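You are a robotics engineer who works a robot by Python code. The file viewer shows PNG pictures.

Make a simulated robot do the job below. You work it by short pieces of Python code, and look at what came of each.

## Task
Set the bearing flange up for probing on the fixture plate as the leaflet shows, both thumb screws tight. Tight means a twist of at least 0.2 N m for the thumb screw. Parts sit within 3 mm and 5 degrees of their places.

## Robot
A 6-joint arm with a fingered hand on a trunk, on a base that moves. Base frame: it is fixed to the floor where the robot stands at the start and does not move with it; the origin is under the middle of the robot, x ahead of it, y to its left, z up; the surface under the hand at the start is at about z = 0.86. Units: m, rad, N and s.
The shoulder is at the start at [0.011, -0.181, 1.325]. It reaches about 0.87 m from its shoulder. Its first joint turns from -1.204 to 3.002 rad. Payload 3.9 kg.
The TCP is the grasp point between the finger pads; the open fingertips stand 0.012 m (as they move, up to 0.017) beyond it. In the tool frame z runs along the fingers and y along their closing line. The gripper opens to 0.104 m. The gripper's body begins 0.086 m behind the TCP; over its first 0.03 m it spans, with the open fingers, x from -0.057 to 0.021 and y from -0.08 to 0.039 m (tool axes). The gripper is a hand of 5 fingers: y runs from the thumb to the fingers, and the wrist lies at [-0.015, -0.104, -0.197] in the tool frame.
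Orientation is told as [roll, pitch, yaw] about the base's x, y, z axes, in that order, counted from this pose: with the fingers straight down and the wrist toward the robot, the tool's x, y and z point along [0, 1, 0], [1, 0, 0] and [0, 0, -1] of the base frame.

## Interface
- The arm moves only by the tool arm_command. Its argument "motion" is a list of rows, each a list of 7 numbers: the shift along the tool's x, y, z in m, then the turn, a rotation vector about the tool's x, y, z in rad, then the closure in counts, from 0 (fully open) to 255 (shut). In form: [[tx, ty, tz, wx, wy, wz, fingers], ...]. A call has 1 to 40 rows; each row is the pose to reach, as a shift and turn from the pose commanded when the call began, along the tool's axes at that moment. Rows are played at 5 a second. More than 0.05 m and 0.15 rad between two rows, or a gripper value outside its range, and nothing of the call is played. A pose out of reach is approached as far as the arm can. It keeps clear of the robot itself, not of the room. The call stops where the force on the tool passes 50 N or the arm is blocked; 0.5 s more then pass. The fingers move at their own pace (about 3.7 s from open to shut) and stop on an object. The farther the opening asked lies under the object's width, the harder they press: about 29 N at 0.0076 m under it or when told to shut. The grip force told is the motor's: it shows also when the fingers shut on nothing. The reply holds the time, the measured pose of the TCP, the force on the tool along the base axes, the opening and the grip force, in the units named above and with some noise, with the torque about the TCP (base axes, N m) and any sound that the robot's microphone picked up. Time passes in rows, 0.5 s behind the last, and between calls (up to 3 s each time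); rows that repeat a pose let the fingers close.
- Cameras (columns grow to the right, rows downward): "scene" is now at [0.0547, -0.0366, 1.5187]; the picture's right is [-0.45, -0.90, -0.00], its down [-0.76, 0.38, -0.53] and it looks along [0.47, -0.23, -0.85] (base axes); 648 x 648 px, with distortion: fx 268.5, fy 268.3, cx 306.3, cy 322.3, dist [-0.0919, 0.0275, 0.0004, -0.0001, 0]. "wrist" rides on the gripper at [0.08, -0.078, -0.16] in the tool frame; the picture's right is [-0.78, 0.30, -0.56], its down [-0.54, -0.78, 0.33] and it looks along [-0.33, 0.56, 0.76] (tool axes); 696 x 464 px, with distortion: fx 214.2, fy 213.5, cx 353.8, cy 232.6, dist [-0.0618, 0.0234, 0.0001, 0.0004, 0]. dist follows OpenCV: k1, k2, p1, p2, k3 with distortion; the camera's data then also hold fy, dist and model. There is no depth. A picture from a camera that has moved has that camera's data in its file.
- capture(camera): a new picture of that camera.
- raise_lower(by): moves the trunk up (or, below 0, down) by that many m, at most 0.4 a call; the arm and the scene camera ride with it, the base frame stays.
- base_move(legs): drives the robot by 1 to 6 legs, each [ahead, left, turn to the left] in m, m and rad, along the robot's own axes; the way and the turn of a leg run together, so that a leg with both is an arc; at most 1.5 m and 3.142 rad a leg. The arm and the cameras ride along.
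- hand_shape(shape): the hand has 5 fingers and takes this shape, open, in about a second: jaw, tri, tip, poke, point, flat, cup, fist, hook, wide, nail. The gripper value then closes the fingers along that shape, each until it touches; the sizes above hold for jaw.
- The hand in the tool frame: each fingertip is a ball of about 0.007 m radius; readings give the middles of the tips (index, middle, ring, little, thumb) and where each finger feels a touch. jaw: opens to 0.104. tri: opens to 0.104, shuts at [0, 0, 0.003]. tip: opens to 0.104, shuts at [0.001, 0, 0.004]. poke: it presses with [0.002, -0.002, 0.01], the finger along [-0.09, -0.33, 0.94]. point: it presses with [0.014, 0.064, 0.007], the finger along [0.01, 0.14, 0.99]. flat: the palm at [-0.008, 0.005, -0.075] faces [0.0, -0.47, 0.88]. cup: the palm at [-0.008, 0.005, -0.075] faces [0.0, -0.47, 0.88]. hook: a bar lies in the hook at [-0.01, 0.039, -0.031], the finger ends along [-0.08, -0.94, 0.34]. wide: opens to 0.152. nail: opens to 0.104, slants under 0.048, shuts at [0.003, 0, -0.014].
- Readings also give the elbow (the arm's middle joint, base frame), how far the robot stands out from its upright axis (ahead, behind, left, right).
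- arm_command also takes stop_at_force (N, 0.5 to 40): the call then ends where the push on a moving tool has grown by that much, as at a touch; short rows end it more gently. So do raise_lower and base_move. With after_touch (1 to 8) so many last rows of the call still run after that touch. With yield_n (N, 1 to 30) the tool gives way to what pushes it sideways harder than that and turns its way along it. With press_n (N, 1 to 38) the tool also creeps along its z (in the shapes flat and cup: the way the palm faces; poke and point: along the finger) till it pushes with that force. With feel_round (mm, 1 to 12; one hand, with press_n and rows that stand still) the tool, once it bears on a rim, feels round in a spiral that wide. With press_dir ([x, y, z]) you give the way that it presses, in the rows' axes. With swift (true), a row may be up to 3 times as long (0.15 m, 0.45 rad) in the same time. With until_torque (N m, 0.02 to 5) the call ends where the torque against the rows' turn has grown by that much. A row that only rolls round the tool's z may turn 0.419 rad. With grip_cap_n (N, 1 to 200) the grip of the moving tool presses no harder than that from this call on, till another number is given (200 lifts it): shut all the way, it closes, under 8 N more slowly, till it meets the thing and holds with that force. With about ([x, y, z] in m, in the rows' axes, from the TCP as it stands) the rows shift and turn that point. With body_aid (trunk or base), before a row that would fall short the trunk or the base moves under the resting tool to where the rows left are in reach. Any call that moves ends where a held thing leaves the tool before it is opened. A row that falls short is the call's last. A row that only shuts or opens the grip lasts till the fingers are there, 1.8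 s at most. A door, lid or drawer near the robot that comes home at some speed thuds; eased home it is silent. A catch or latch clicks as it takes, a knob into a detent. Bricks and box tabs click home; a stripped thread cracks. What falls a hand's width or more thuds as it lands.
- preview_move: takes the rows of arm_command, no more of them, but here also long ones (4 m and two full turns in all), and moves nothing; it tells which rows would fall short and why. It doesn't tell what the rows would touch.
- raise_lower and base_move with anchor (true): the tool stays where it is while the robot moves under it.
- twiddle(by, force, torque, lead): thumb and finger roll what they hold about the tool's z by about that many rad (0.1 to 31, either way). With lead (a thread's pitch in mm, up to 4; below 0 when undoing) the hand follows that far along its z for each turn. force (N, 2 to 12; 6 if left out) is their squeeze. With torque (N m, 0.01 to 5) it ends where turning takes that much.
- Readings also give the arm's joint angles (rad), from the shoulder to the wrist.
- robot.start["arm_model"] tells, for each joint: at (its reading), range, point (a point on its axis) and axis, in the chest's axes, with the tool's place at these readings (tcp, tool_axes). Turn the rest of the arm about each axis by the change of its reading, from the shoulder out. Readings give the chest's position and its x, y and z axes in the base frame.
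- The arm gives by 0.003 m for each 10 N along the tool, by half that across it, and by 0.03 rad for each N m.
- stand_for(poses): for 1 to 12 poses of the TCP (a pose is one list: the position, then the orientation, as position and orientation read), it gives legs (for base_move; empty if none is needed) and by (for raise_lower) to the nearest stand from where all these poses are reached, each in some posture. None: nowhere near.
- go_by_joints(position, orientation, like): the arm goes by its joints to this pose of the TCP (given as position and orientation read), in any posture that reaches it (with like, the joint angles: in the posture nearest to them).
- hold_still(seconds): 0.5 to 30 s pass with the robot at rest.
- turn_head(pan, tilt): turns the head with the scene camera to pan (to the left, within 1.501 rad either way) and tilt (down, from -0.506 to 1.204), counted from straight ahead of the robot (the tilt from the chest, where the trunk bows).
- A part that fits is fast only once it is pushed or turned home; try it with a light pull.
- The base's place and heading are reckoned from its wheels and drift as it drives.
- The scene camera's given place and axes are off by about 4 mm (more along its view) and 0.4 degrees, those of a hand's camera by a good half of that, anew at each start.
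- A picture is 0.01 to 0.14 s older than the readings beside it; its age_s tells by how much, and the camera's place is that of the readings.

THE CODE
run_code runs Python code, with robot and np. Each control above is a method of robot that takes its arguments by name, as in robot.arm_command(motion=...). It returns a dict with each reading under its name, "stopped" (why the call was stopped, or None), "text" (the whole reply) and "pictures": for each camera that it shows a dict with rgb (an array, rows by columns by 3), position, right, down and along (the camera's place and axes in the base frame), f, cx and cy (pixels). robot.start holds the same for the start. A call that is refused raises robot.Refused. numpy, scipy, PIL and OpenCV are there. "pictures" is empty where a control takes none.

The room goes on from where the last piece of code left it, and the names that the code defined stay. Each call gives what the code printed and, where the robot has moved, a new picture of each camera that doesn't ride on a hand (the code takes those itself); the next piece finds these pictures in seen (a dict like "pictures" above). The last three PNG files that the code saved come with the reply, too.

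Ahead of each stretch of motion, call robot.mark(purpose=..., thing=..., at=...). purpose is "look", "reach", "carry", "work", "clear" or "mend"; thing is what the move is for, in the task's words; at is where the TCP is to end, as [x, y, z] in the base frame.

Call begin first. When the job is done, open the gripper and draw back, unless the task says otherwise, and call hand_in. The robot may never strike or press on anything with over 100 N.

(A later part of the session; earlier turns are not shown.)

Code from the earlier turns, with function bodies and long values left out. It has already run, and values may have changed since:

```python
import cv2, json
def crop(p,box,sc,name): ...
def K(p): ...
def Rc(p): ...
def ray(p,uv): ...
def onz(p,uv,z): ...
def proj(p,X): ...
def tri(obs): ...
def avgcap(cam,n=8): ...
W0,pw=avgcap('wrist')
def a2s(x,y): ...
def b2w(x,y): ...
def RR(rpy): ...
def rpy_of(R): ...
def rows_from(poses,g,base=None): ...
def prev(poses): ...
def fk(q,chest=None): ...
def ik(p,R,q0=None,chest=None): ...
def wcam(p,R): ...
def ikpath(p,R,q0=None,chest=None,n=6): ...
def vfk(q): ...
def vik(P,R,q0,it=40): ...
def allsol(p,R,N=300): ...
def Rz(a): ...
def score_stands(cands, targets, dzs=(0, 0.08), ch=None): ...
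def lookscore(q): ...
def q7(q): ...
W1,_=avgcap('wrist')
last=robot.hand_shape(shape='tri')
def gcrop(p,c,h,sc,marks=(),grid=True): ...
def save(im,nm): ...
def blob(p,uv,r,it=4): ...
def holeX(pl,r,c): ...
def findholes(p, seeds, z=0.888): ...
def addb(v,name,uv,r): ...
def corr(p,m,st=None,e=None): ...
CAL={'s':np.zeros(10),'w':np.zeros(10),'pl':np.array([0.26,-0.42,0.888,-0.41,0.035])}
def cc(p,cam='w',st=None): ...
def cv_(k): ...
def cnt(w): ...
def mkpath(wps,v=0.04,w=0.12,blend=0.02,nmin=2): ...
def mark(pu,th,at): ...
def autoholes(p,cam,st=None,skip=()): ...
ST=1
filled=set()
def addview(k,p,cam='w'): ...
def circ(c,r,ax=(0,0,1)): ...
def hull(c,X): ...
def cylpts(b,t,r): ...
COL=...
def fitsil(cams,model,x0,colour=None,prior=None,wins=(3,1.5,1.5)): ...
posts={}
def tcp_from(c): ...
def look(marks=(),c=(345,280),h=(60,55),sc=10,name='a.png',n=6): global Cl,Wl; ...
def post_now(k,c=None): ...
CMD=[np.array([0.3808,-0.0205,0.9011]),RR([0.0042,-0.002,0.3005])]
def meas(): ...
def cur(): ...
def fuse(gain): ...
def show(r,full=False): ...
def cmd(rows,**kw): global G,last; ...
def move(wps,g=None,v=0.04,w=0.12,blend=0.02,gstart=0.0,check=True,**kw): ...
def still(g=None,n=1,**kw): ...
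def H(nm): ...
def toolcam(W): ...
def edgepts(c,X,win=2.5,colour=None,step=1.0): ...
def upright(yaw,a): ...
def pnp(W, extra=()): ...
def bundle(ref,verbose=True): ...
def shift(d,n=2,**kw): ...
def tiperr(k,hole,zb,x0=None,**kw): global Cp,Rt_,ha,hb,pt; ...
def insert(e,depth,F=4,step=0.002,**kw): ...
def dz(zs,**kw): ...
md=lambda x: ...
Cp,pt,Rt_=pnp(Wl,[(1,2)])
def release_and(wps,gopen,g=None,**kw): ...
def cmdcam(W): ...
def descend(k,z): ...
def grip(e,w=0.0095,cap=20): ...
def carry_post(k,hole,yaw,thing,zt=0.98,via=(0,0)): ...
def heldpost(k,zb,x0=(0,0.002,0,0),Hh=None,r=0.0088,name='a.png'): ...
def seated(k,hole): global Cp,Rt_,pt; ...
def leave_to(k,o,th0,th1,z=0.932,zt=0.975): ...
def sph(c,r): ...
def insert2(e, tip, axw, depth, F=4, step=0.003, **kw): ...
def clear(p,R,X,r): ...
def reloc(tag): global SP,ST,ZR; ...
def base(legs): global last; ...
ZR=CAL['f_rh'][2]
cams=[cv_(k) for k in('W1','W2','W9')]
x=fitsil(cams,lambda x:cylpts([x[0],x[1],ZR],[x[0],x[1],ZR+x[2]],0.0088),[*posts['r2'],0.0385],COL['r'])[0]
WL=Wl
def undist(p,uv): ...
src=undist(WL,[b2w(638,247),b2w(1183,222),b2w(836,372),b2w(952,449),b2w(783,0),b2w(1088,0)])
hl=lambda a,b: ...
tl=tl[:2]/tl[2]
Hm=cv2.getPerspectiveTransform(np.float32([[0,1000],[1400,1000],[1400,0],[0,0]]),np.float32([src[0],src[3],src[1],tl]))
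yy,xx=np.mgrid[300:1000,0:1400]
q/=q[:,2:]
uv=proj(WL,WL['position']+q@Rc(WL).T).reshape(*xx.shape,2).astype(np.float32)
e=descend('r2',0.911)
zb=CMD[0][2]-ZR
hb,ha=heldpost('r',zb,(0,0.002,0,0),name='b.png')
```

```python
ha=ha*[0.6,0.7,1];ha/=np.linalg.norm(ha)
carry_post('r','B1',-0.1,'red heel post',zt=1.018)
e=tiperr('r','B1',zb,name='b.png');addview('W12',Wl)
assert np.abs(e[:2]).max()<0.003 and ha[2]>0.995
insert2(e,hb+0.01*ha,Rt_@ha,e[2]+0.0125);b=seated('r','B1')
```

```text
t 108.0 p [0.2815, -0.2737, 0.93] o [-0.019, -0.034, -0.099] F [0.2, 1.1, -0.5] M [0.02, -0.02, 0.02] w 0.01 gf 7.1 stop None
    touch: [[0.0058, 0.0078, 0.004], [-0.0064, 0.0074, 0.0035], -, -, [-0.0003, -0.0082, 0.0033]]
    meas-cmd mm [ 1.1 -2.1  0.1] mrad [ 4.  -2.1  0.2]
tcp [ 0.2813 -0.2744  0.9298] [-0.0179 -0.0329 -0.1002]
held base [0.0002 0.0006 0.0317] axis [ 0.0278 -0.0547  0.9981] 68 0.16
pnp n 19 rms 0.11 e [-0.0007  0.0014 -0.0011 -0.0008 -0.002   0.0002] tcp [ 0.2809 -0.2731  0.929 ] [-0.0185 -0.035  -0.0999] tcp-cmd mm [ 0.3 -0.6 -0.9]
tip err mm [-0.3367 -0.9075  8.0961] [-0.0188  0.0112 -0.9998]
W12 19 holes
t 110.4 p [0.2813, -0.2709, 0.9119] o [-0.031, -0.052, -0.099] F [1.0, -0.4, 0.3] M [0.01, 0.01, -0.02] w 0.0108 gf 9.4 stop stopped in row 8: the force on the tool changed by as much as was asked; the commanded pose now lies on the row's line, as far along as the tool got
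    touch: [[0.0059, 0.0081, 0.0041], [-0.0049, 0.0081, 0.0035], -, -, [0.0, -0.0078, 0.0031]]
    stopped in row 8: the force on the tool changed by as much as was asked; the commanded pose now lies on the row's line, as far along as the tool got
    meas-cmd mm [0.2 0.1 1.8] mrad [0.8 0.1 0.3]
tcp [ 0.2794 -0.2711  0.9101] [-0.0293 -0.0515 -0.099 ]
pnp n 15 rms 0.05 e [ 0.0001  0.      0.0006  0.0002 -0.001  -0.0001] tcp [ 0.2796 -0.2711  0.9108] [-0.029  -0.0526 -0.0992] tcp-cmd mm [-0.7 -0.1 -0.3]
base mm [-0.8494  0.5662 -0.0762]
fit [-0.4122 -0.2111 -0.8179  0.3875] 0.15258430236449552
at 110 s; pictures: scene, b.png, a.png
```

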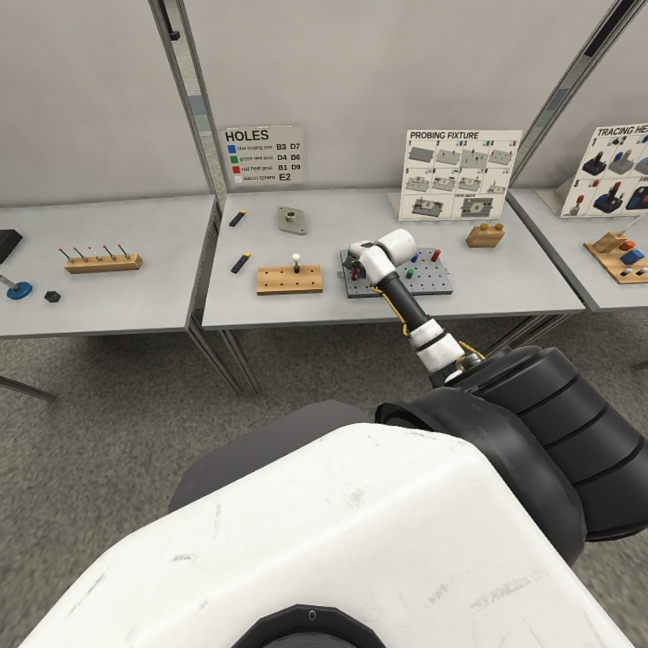

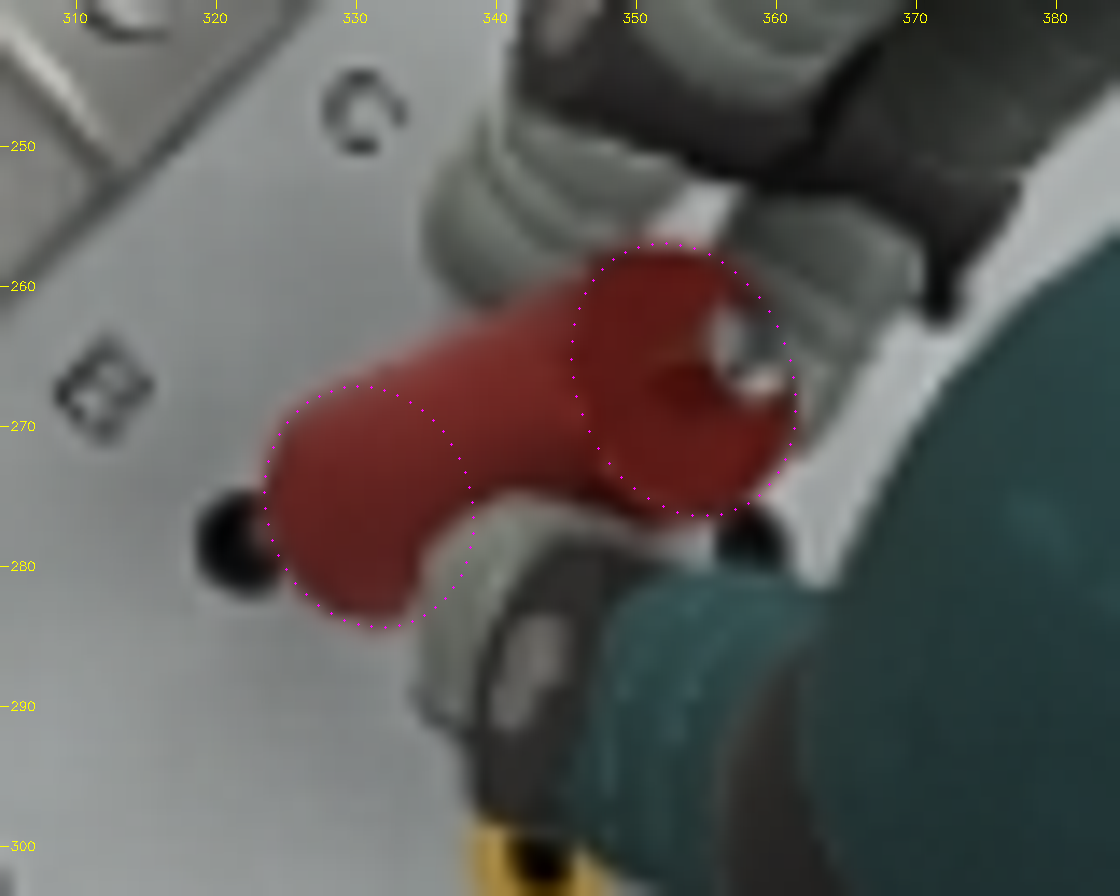

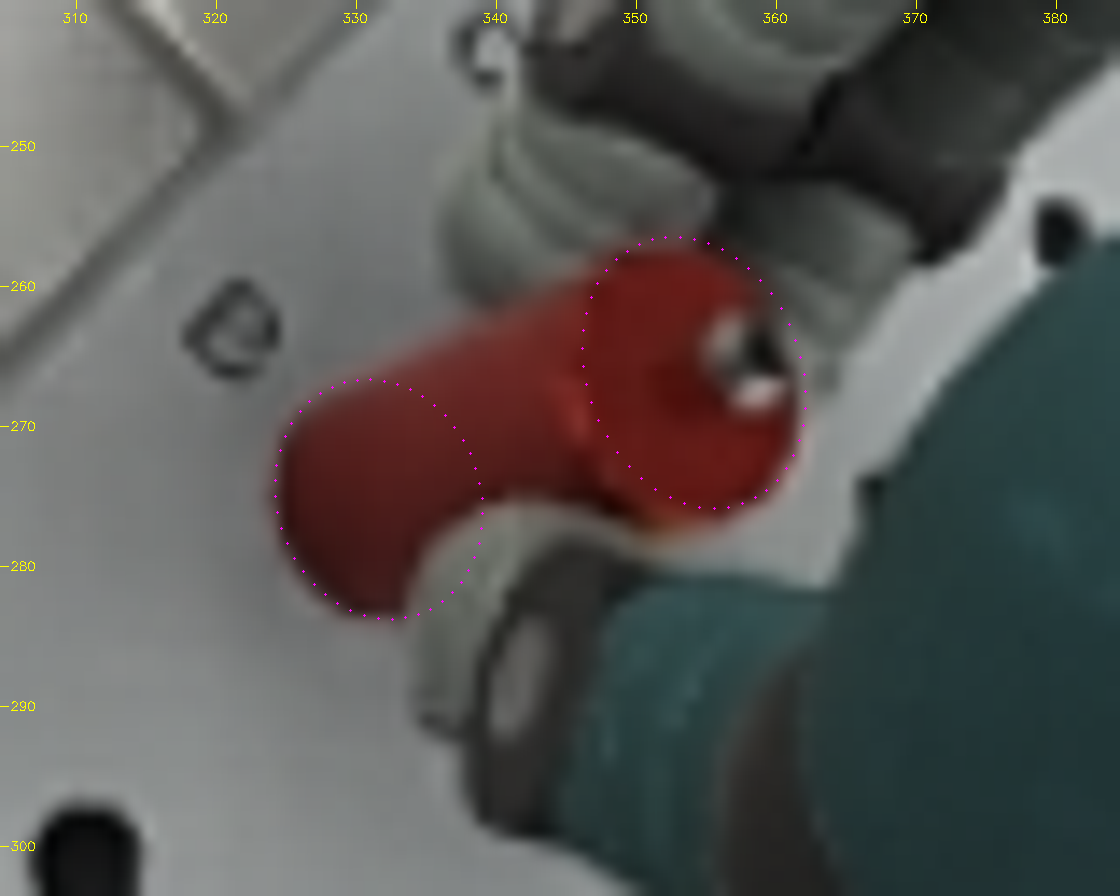

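```python
filled.add((1,0))
bundle(ST,False)
print({k:CAL[k] for k in CAL if k.startswith(('f_','st'))})
FC=(CAL['f_fh1']+CAL['f_fh2'])/2;print(FC,np.linalg.norm(CAL['f_fh1']-CAL['f_fh2']))
bt=tri([(cv_('S0'),a2s(347,423)),(cv_('W0'),b2w(553,343))]);print(bt)
c=cv_('W0');md=np.r_[circ(FC+[0,0,0.022],0.021),circ(FC,0.021)]
save(gcrop(W0,(272,182),(45,45),12,[proj(c,md)]),'a.png')
save(gcrop(W1,(140,278),(65,25),10),'b.png')
```

```text
w [ 0.0013  0.0016 -0.0004  0.0015 -0.0011 -0.0016 -0.0012 -0.7546 -0.6019 -0.0001] +- [0.0004 0.0004 0.0014 0.0013 0.0017 0.0011 0.0019 0.3516 0.2561 0.0004]
pl [ 0.2598 -0.4153  0.8795 -0.4055  0.035 ] +- [0.0005 0.0008 0.0012 0.0015 0.    ]
W11 21 rms 0.05 [-0.0003 -0.0001 -0.0008 -0.0003 -0.0003  0.0002]
W12 19 rms 0.11 [-0.0002  0.0009 -0.0006 -0.0002 -0.0005  0.0001]
tool [[0.36, 0.1], [-1.33, 0.12], [-1.37, 0.04], [-0.01, 0.0]]
{'st0': array([-0.0003,  0.0024,  0.0003,  0.0035]), 'st1': array([ 0.0004,  0.0002, -0.0002,  0.0017]), 'f_fh1': array([ 0.7247, -0.216 ,  0.8707]), 'f_fh2': array([ 0.5686, -0.2321,  0.871 ]), 'f_g1': array([ 0.3434, -0.108 ,  0.906 ]), 'f_g2': array([ 0.3235, -0.1518,  0.9073]), 'f_rh': array([ 0.37  , -0.1712,  0.8798])}
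[ 0.6467 -0.224   0.8708] 0.15689475773682282
(array([ 0.6464, -0.2232,  0.8922]), [array([-0.1, -0.1]), array([-0.1,  0.2])])
at 110 s; pictures: a.png, b.png
```

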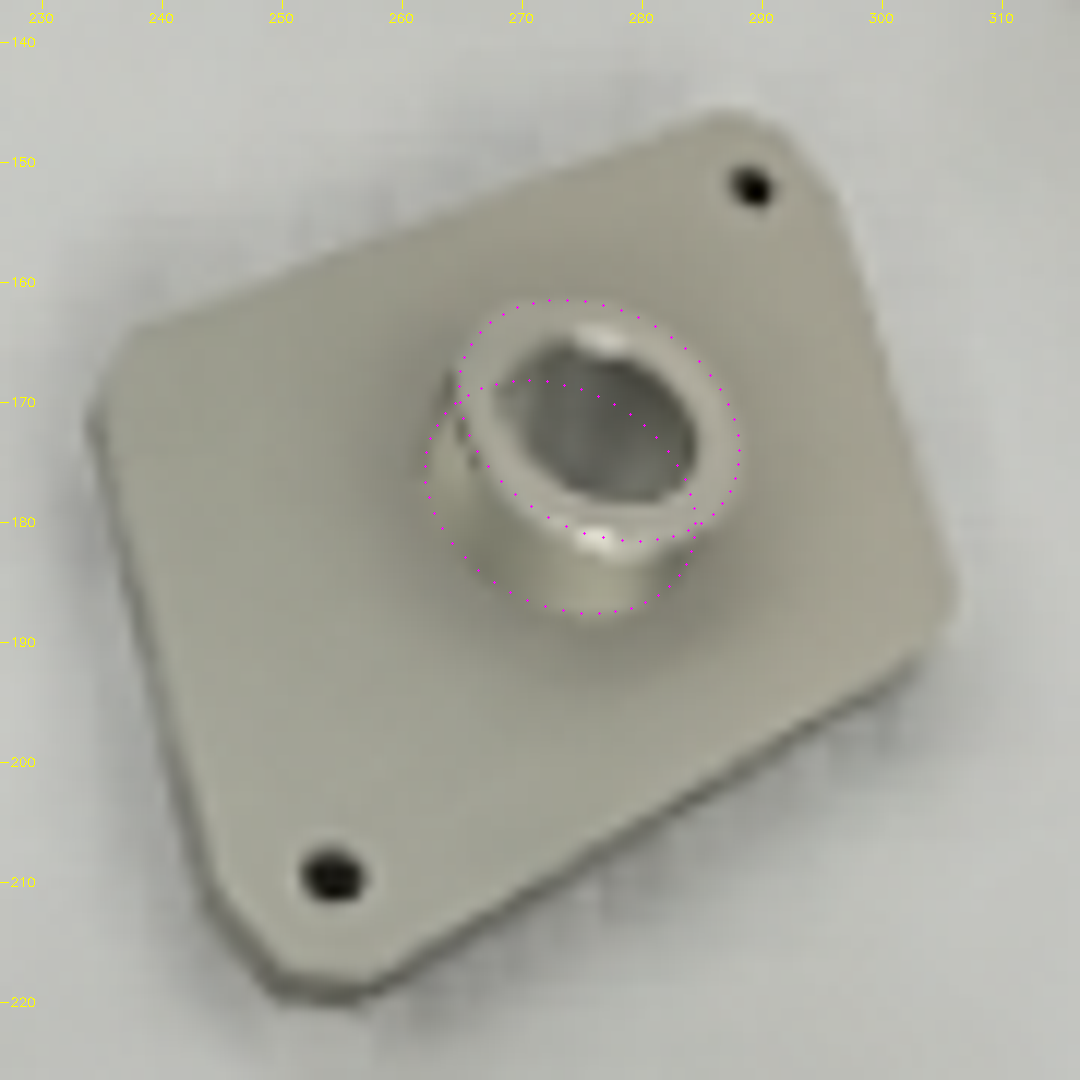

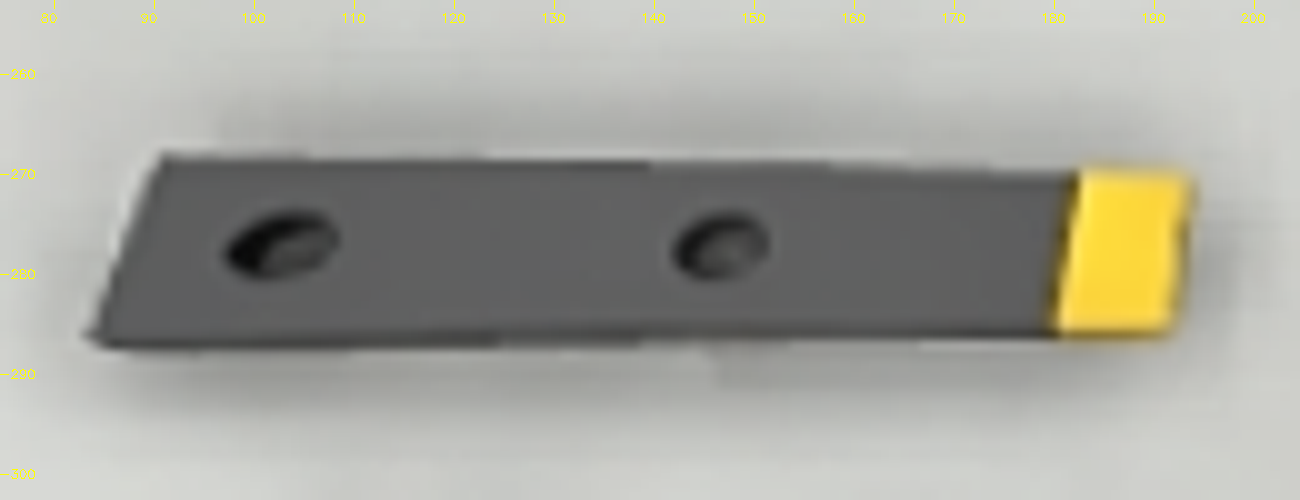

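```python
p_,R_=cur();mark('clear','red heel post',p_+[0,0,0.06]);still(cnt(0.031))
of=[0,0,-0.77];D=np.array([0.235,0,0])
mark('reach','bearing flange',[*FC[:2],0.886])
move([(p_+[0,0,0.06],R_),(np.r_[FC[:2],0.975]-D,of)],g=cnt(0.064),gstart=0.35)
base([[0.235,0,0]])
move([(np.r_[FC[:2],0.925],of)])
look(c=(345,290),h=(110,100),sc=6,marks=[np.r_[circ(FC+[0,0,0.021],0.0215),circ(FC,0.0215)],[CAL['f_fh1'],CAL['f_fh2']]])
```

```text
t 112.0 p [0.2785, -0.2707, 0.9114] o [-0.027, -0.05, -0.096] F [0.5, 0.7, -0.5] M [0.01, 0.04, 0.01] w 0.0324 gf 0.1 stop None
    mean force: [0.62, -0.03, 0.42]
    meas-cmd mm [-1.4 -0.1 -0.4] mrad [2.1 1.1 0.6]
t 114.4 p [0.4117, -0.2247, 0.9757] o [-0.002, 0.0, -0.767] F [0.3, -0.6, 0.0] M [0.0, -0.01, 0.01] w 0.0618 gf 0.0 stop None
    meas-cmd mm [-0.  -0.4  0.1] mrad [-1.8  1.7  1.1]
t 116.8 p [0.6452, -0.226, 0.9756] o [0.0, -0.002, -0.768] F [0.4, -0.2, 0.0] M [0.02, 0.0, 0.02] w 0.0618 gf 0.0 stop None
[0.0389, 0.1354, 0.003] [0.005, 0.1331, 1.3232] [1.0, 0.0014, -0.0032]
t 118.2 p [0.6488, -0.2245, 0.9247] o [-0.002, 0.0, -0.768] F [0.4, -0.3, 0.4] M [0.05, -0.01, 0.01] w 0.0618 gf 0.0 stop None
    meas-cmd mm [ 2. -0. -1.] mrad [-1.9  2.   1.6]
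tcp [ 0.6485 -0.2236  0.9234] [-0.0035  0.0003 -0.7688]
at 118 s; pictures: scene, a.png
```

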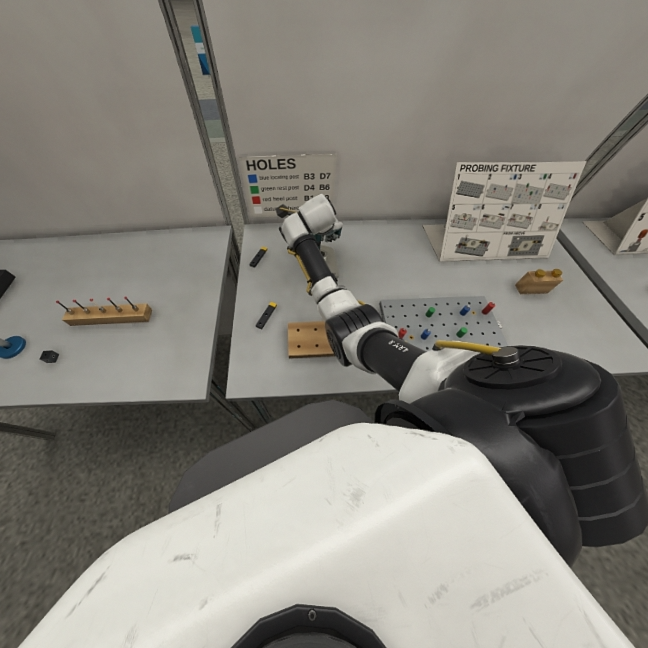

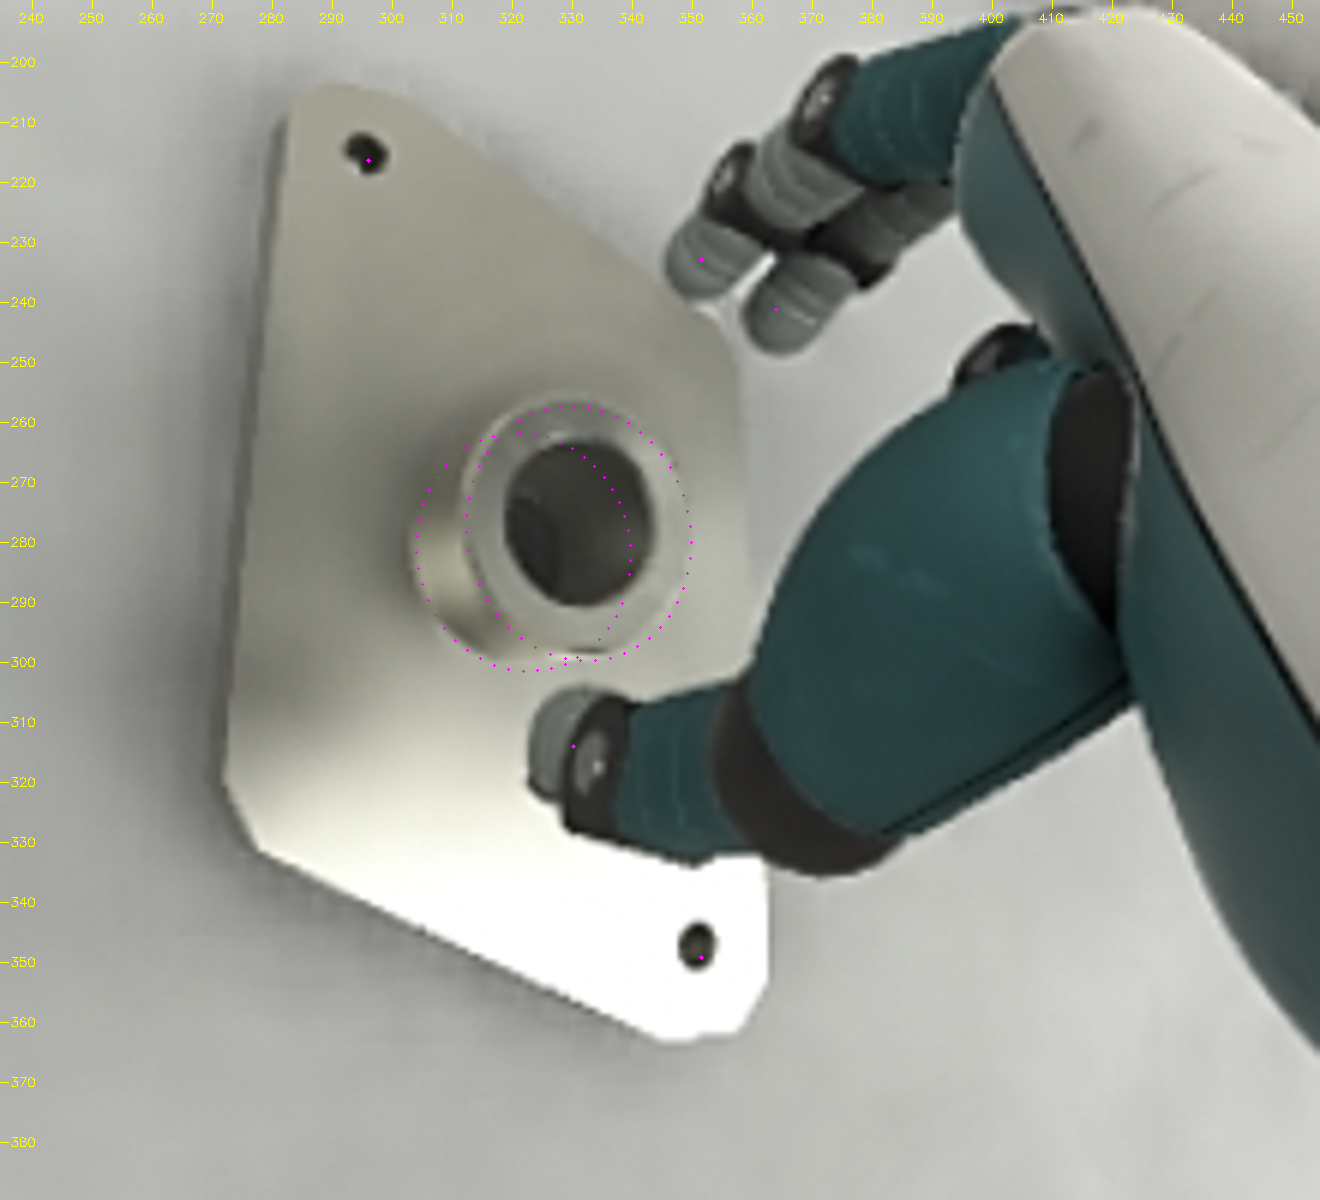

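```python
ST+=1;addview('W13',Wl);addb('W13','fh1',(295.5,215),5);addb('W13','fh2',(350.8,347.3),5)
S13,_=avgcap('scene');addview('S13',S13,'s');bundle(ST,False)
print(CAL['f_fh1'],CAL['f_fh2'],np.linalg.norm(CAL['f_fh1']-CAL['f_fh2']))
ZF=(CAL['f_fh1'][2]+CAL['f_fh2'][2])/2
def flange_holes(c,uv1,uv2):
    a=blob(Wl,uv1,5.5);b=blob(Wl,uv2,6);A=onz(c,a,ZF);B=onz(c,b,ZF);s=0.15652/np.linalg.norm(A-B);o=c['position']
    A=o+(A-o)*s;B=o+(B-o)*s;print('holes',a,b,A,B,s);return A,B
A,B=flange_holes(cmdcam(Wl),(295.5,215),(350.8,347.3));FC=(A+B)/2
e=CMD[0]+CMD[1]@[0,0.0008,0]-(FC+[0,0,0.0148]);print(e)
insert(e,e[2],F=3,step=0.006)
look(c=(345,285),h=(110,100),sc=6,marks=[np.r_[circ(FC+[0,0,0.021],0.0215),circ(FC,0.0215)],[A,B]]);WF0=Wl
```

```text
W13 0 holes
S13 33 holes
w [ 0.0013  0.0016 -0.0005  0.0013 -0.0009 -0.0012 -0.0012 -0.7608 -0.6011 -0.0001] +- [0.0003 0.0004 0.0014 0.0013 0.0017 0.0011 0.0019 0.3509 0.2555 0.0004]
pl [ 0.2602 -0.4153  0.8795 -0.4057  0.035 ] +- [0.0012 0.0012 0.0012 0.0021 0.    ]
W13 2 rms 0.03 [-0.0004  0.0002  0.      0.0001  0.0002 -0.0001]
S13 33 rms 0.08 [-0.0007 -0.      0.      0.0001  0.0008 -0.0011]
tool [[0.33, 0.03], [-1.37, 0.07], [-1.41, -0.02], [-0.01, 0.0]]
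[ 0.7258 -0.2161  0.8701] [ 0.5697 -0.2323  0.8699] 0.15694963274768137
holes [295.648  215.0706] [350.6902 347.1725] [ 0.725  -0.2167  0.8719] [ 0.5693 -0.2324  0.8719] 0.9914134183776435
[ 0.0006 -0.0001  0.0381]
t 120.3 p [0.6469, -0.2227, 0.8869] o [-0.002, 0.0, -0.768] F [-0.4, -0.7, 0.6] M [-0.03, 0.01, -0.01] w 0.0618 gf 0.1 stop None
    meas-cmd mm [ 0.5  0.9 -0.5] mrad [-1.2  1.5  1.2]
tcp [ 0.6472 -0.2235  0.8855] [-0.0032  0.0007 -0.7687]
at 120 s; pictures: scene, a.png
```

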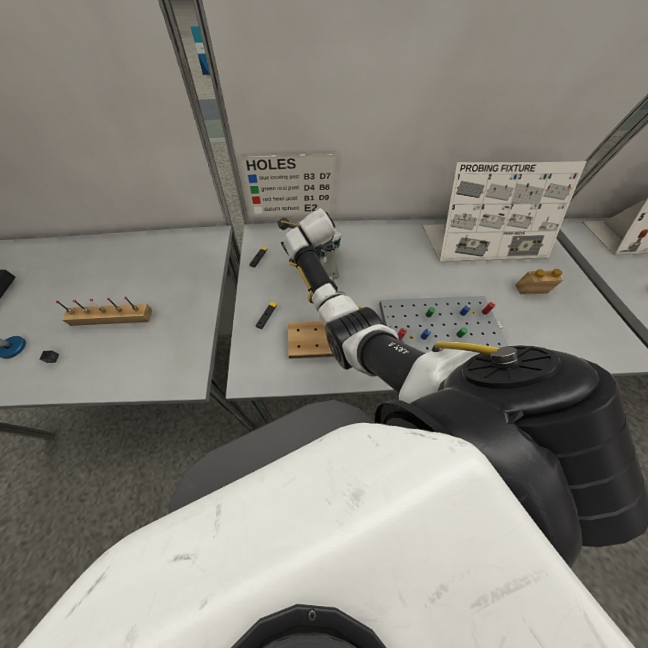

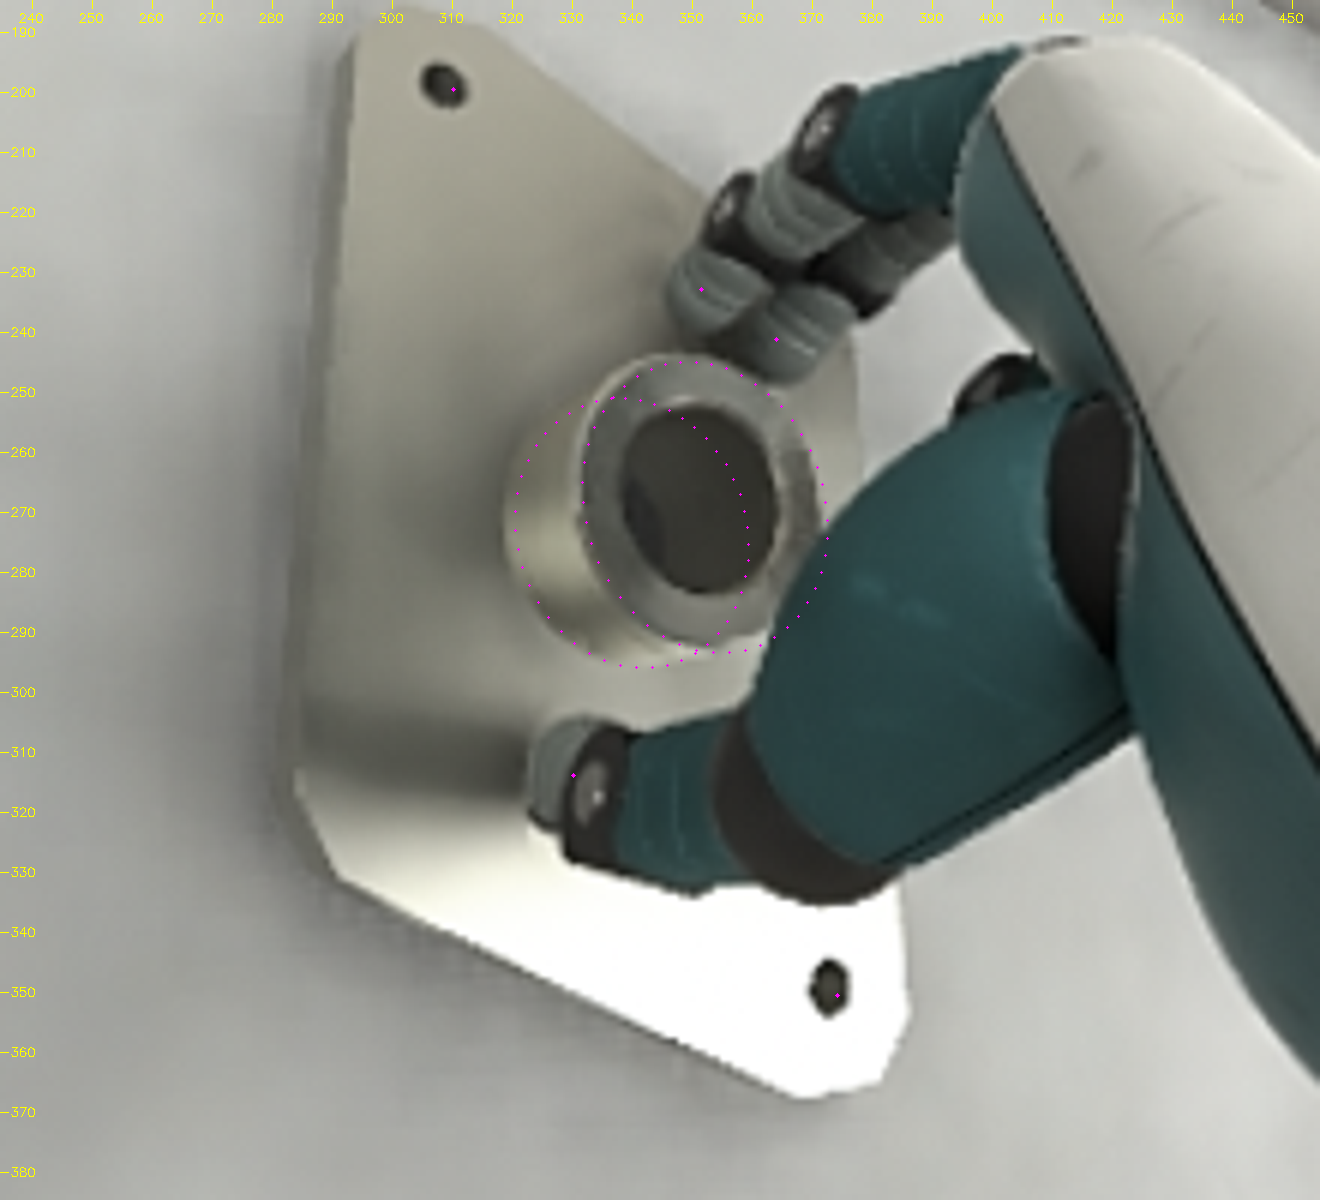

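```python
A,B=flange_holes(cmdcam(Wl),(308.6,199),(372.7,349.3));FC=(A+B)/2
e=CMD[0]+CMD[1]@[0,0.0008,0]-(FC+[0,0,0.0148]);print(CMD[1].T@e)
grip(e,0.033,cap=35)
look(c=(345,285),h=(110,100),sc=6,name='b.png');WF1=Wl;CF1=cur();A,B=flange_holes(cmdcam(Wl),(308.6,199),(372.7,349.3))
mark('carry','bearing flange',H('C5')+[0,0,0.054])
dz([0.003,0.009,0.018,0.03,0.04,0.04])
look(c=(345,285),h=(110,100),sc=6);print(blob(Wl,(308.6,199),5.5),blob(Wl,(372.7,349.3),6))
```

```text
holes [308.4187 198.7921] [372.8079 349.147 ] [ 0.7258 -0.216   0.872 ] [ 0.5701 -0.2321  0.872 ] 0.9885848828412978
[-0.0007 -0.0003  0.0003]
t 122.3 p [0.6469, -0.2227, 0.8873] o [-0.002, 0.0, -0.768] F [0.0, -0.7, 0.4] M [0.05, 0.05, 0.01] w 0.0344 gf 10.2 stop None
    mean force: [-0.89, 0.43, 0.06]
    touch: [[0.0081, 0.0222, 0.0046], [-0.0084, 0.0215, 0.0023], -, -, [-0.0001, -0.019, 0.0033]]
    meas-cmd mm [-0.3  0.3  0. ] mrad [-1.1  0.9  1.2]
tcp [ 0.6473 -0.2236  0.8859] [-0.0031 -0.0001 -0.7683]
holes [308.706  198.2147] [372.9096 347.7842] [ 0.7271 -0.2164  0.8716] [ 0.5715 -0.2326  0.8716] 0.990868178474625
t 123.8 p [0.648, -0.2241, 0.9256] o [-0.002, 0.0, -0.768] F [-0.3, -0.1, -4.5] M [-0.01, 0.03, 0.01] w 0.0355 gf 10.1 stop None
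    touch: [[0.0075, 0.0218, 0.0034], [-0.0071, 0.0211, 0.0041], -, -, [0.0011, -0.0205, 0.0031]]
    meas-cmd mm [ 1.1 -0.9 -1.6] mrad [0.  1.2 0.9]
tcp [ 0.6488 -0.2245  0.9244] [-0.0027  0.002  -0.7681]
[308.0069 198.2137] [371.3705 347.895 ]
at 124 s; pictures: scene, b.png, a.png
```

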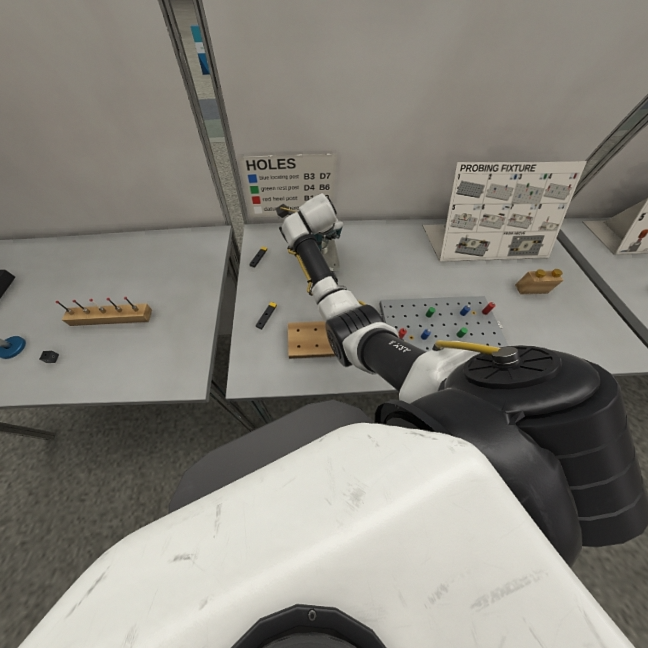

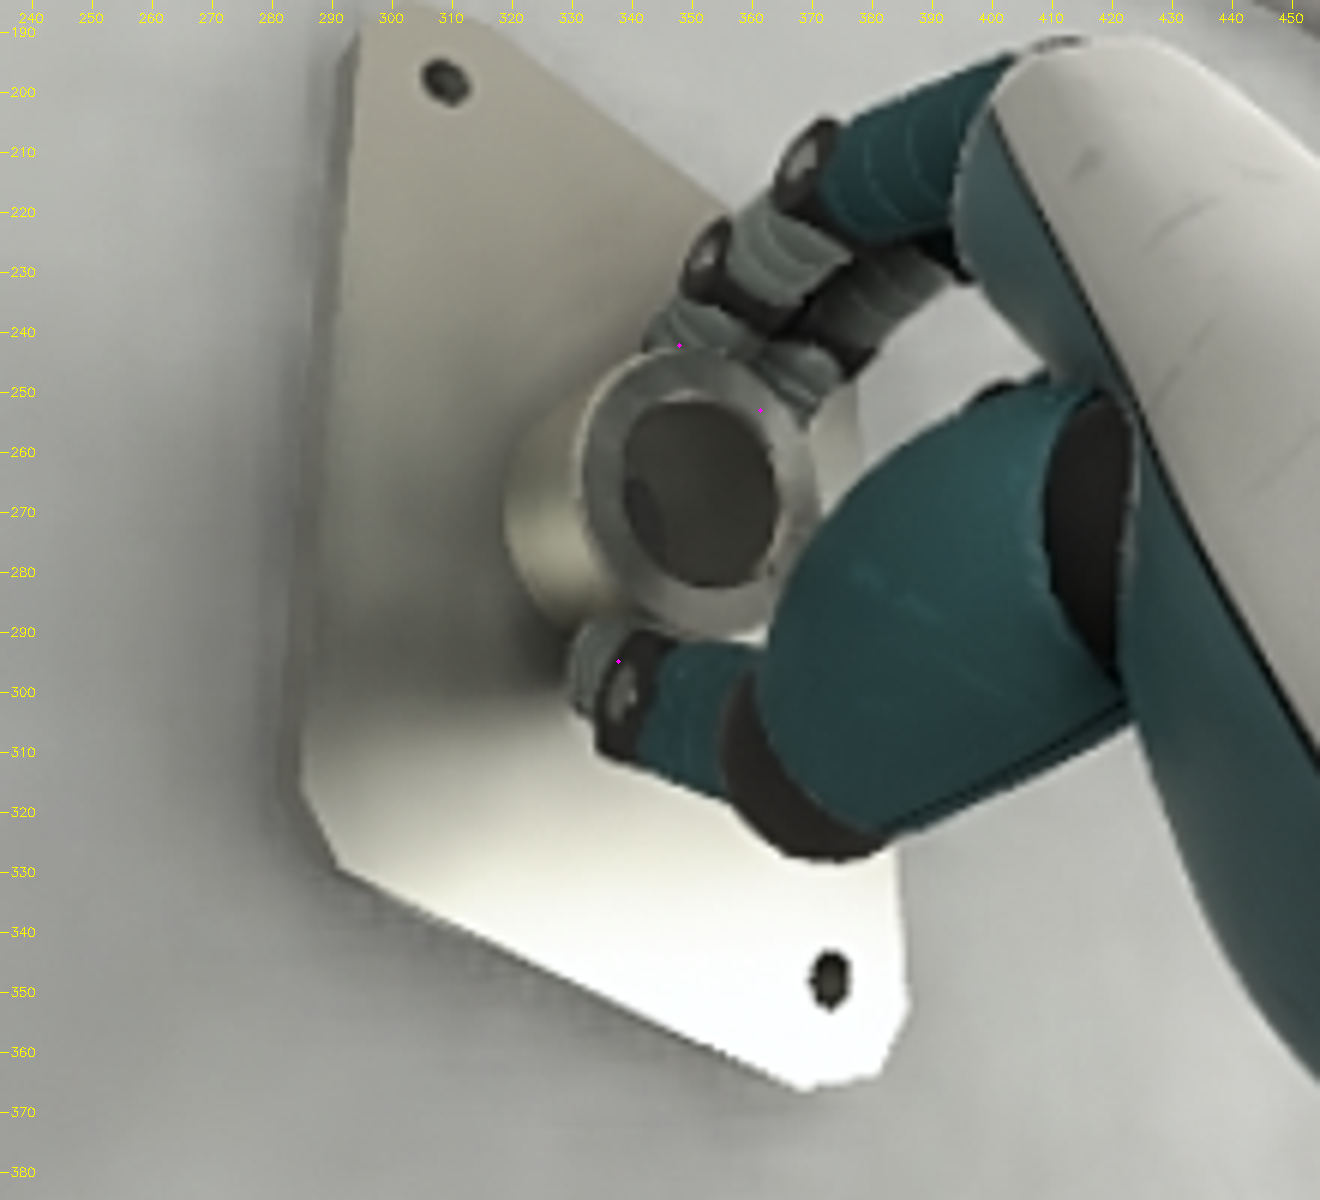

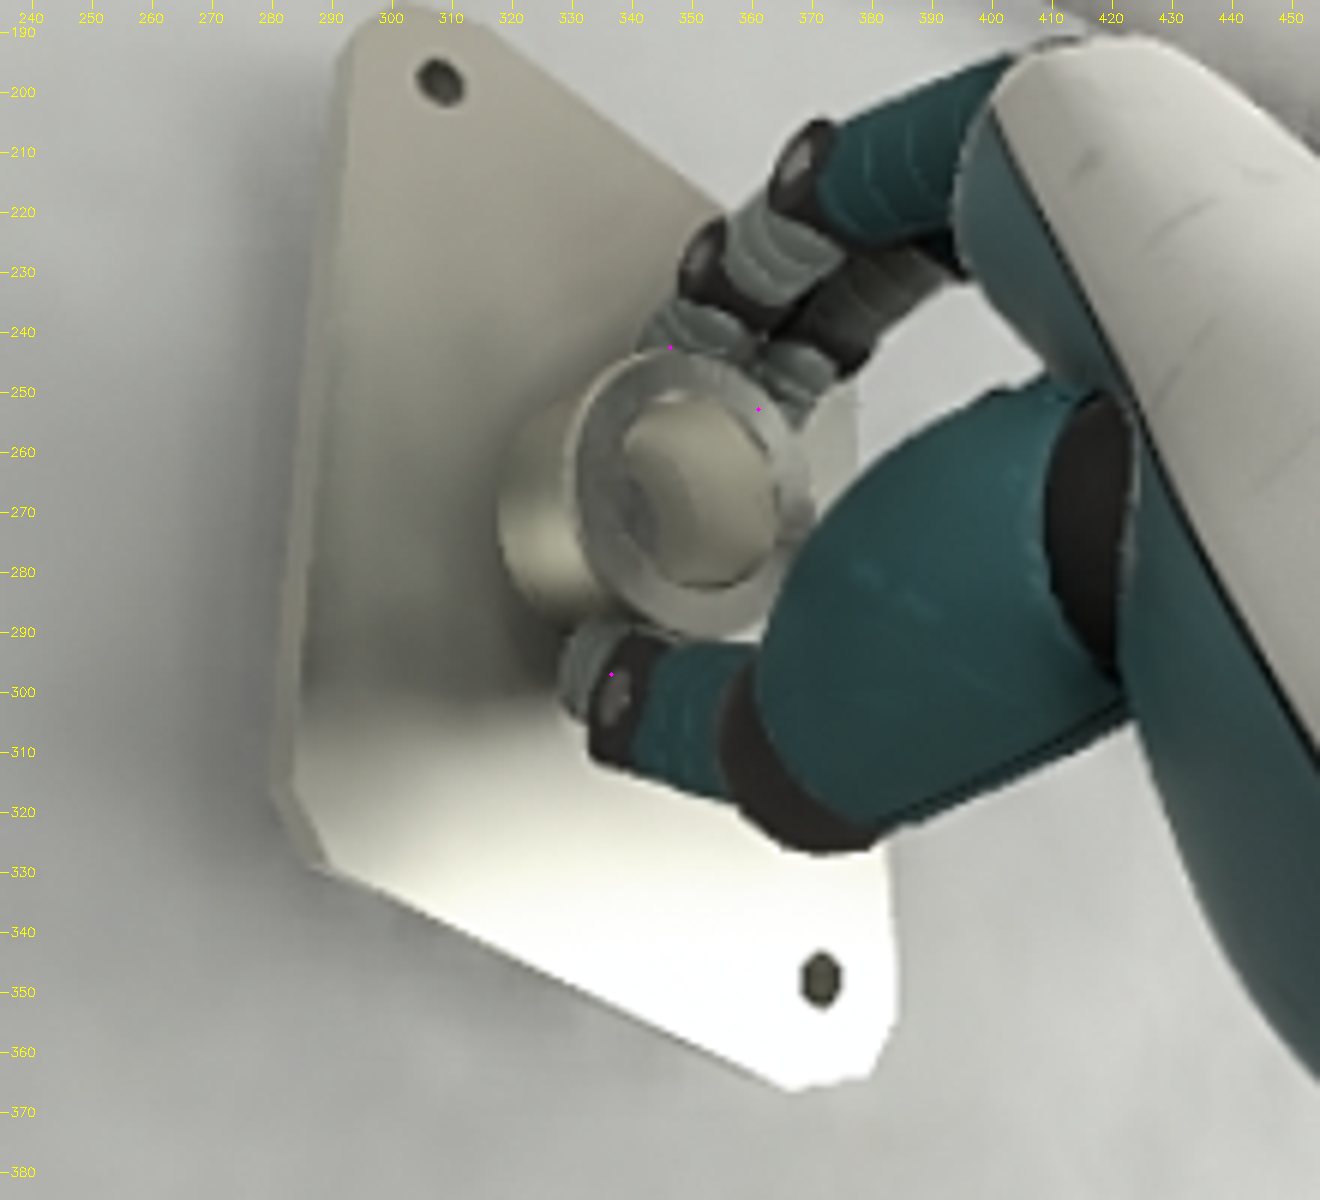

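```python
d=A-B;angF=np.arctan2(d[1],d[0]);d=H('B3')-H('D7');angT=np.arctan2(d[1],d[0]);yawP=rpy_of(CF1[1])[2]+angT-angF;print(angF,angT,yawP)
D=np.array([-0.27,-0.08,0]);p_,R_=cur();oP=[0,0,yawP]
G=cnt(0.0285)
move([(p_+[-0.005,-0.005,0.035],R_),(np.r_[H('C5')[:2],0.985]-D,oP)],v=0.03,w=0.1)
base([[D[0],D[1],0]])
look(c=(345,285),h=(170,160),sc=4);print(blob(Wl,(308.6,199),5.5),blob(Wl,(372.7,349.3),6),last['joint angles'])
```

```text
0.10411895627522741 1.6287394674902806 0.7556212786506012
t 127.9 p [0.5325, -0.3356, 0.9842] o [0.001, -0.005, 0.759] F [-1.2, -0.4, -4.5] M [0.01, 0.02, 0.03] w 0.0337 gf 19.2 stop None
    touch: [[0.0073, 0.0221, 0.0039], [-0.0071, 0.0216, 0.0039], -, -, [0.0016, -0.0201, 0.003]]
    meas-cmd mm [ 2.  -0.2 -0.9] mrad [ 2.9 -3.8  1.5]
t 130.8 p [0.263, -0.4135, 0.9841] o [0.003, -0.003, 0.765] F [-0.4, 0.4, -3.6] M [-0.03, 0.0, 0.0] w 0.0329 gf 16.7 stop None
    touch: [[0.0081, 0.0221, 0.0055], [-0.0069, 0.0209, 0.0031], -, -, [0.0012, -0.0194, 0.0031]]
[-0.2341, 0.0572, 0.006] [-0.2655, 0.0493, 1.3233] [1.0, 0.0082, -0.0045]
tcp [ 0.2635 -0.4135  0.9845] [-0.0003 -0.0035  0.7621]
[307.7887 199.1019] [371.8294 348.3604] [0.494, 0.815, 0.0, 1.335, 1.251, -1.482, -0.876]
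at 131 s; pictures: scene, a.png
```

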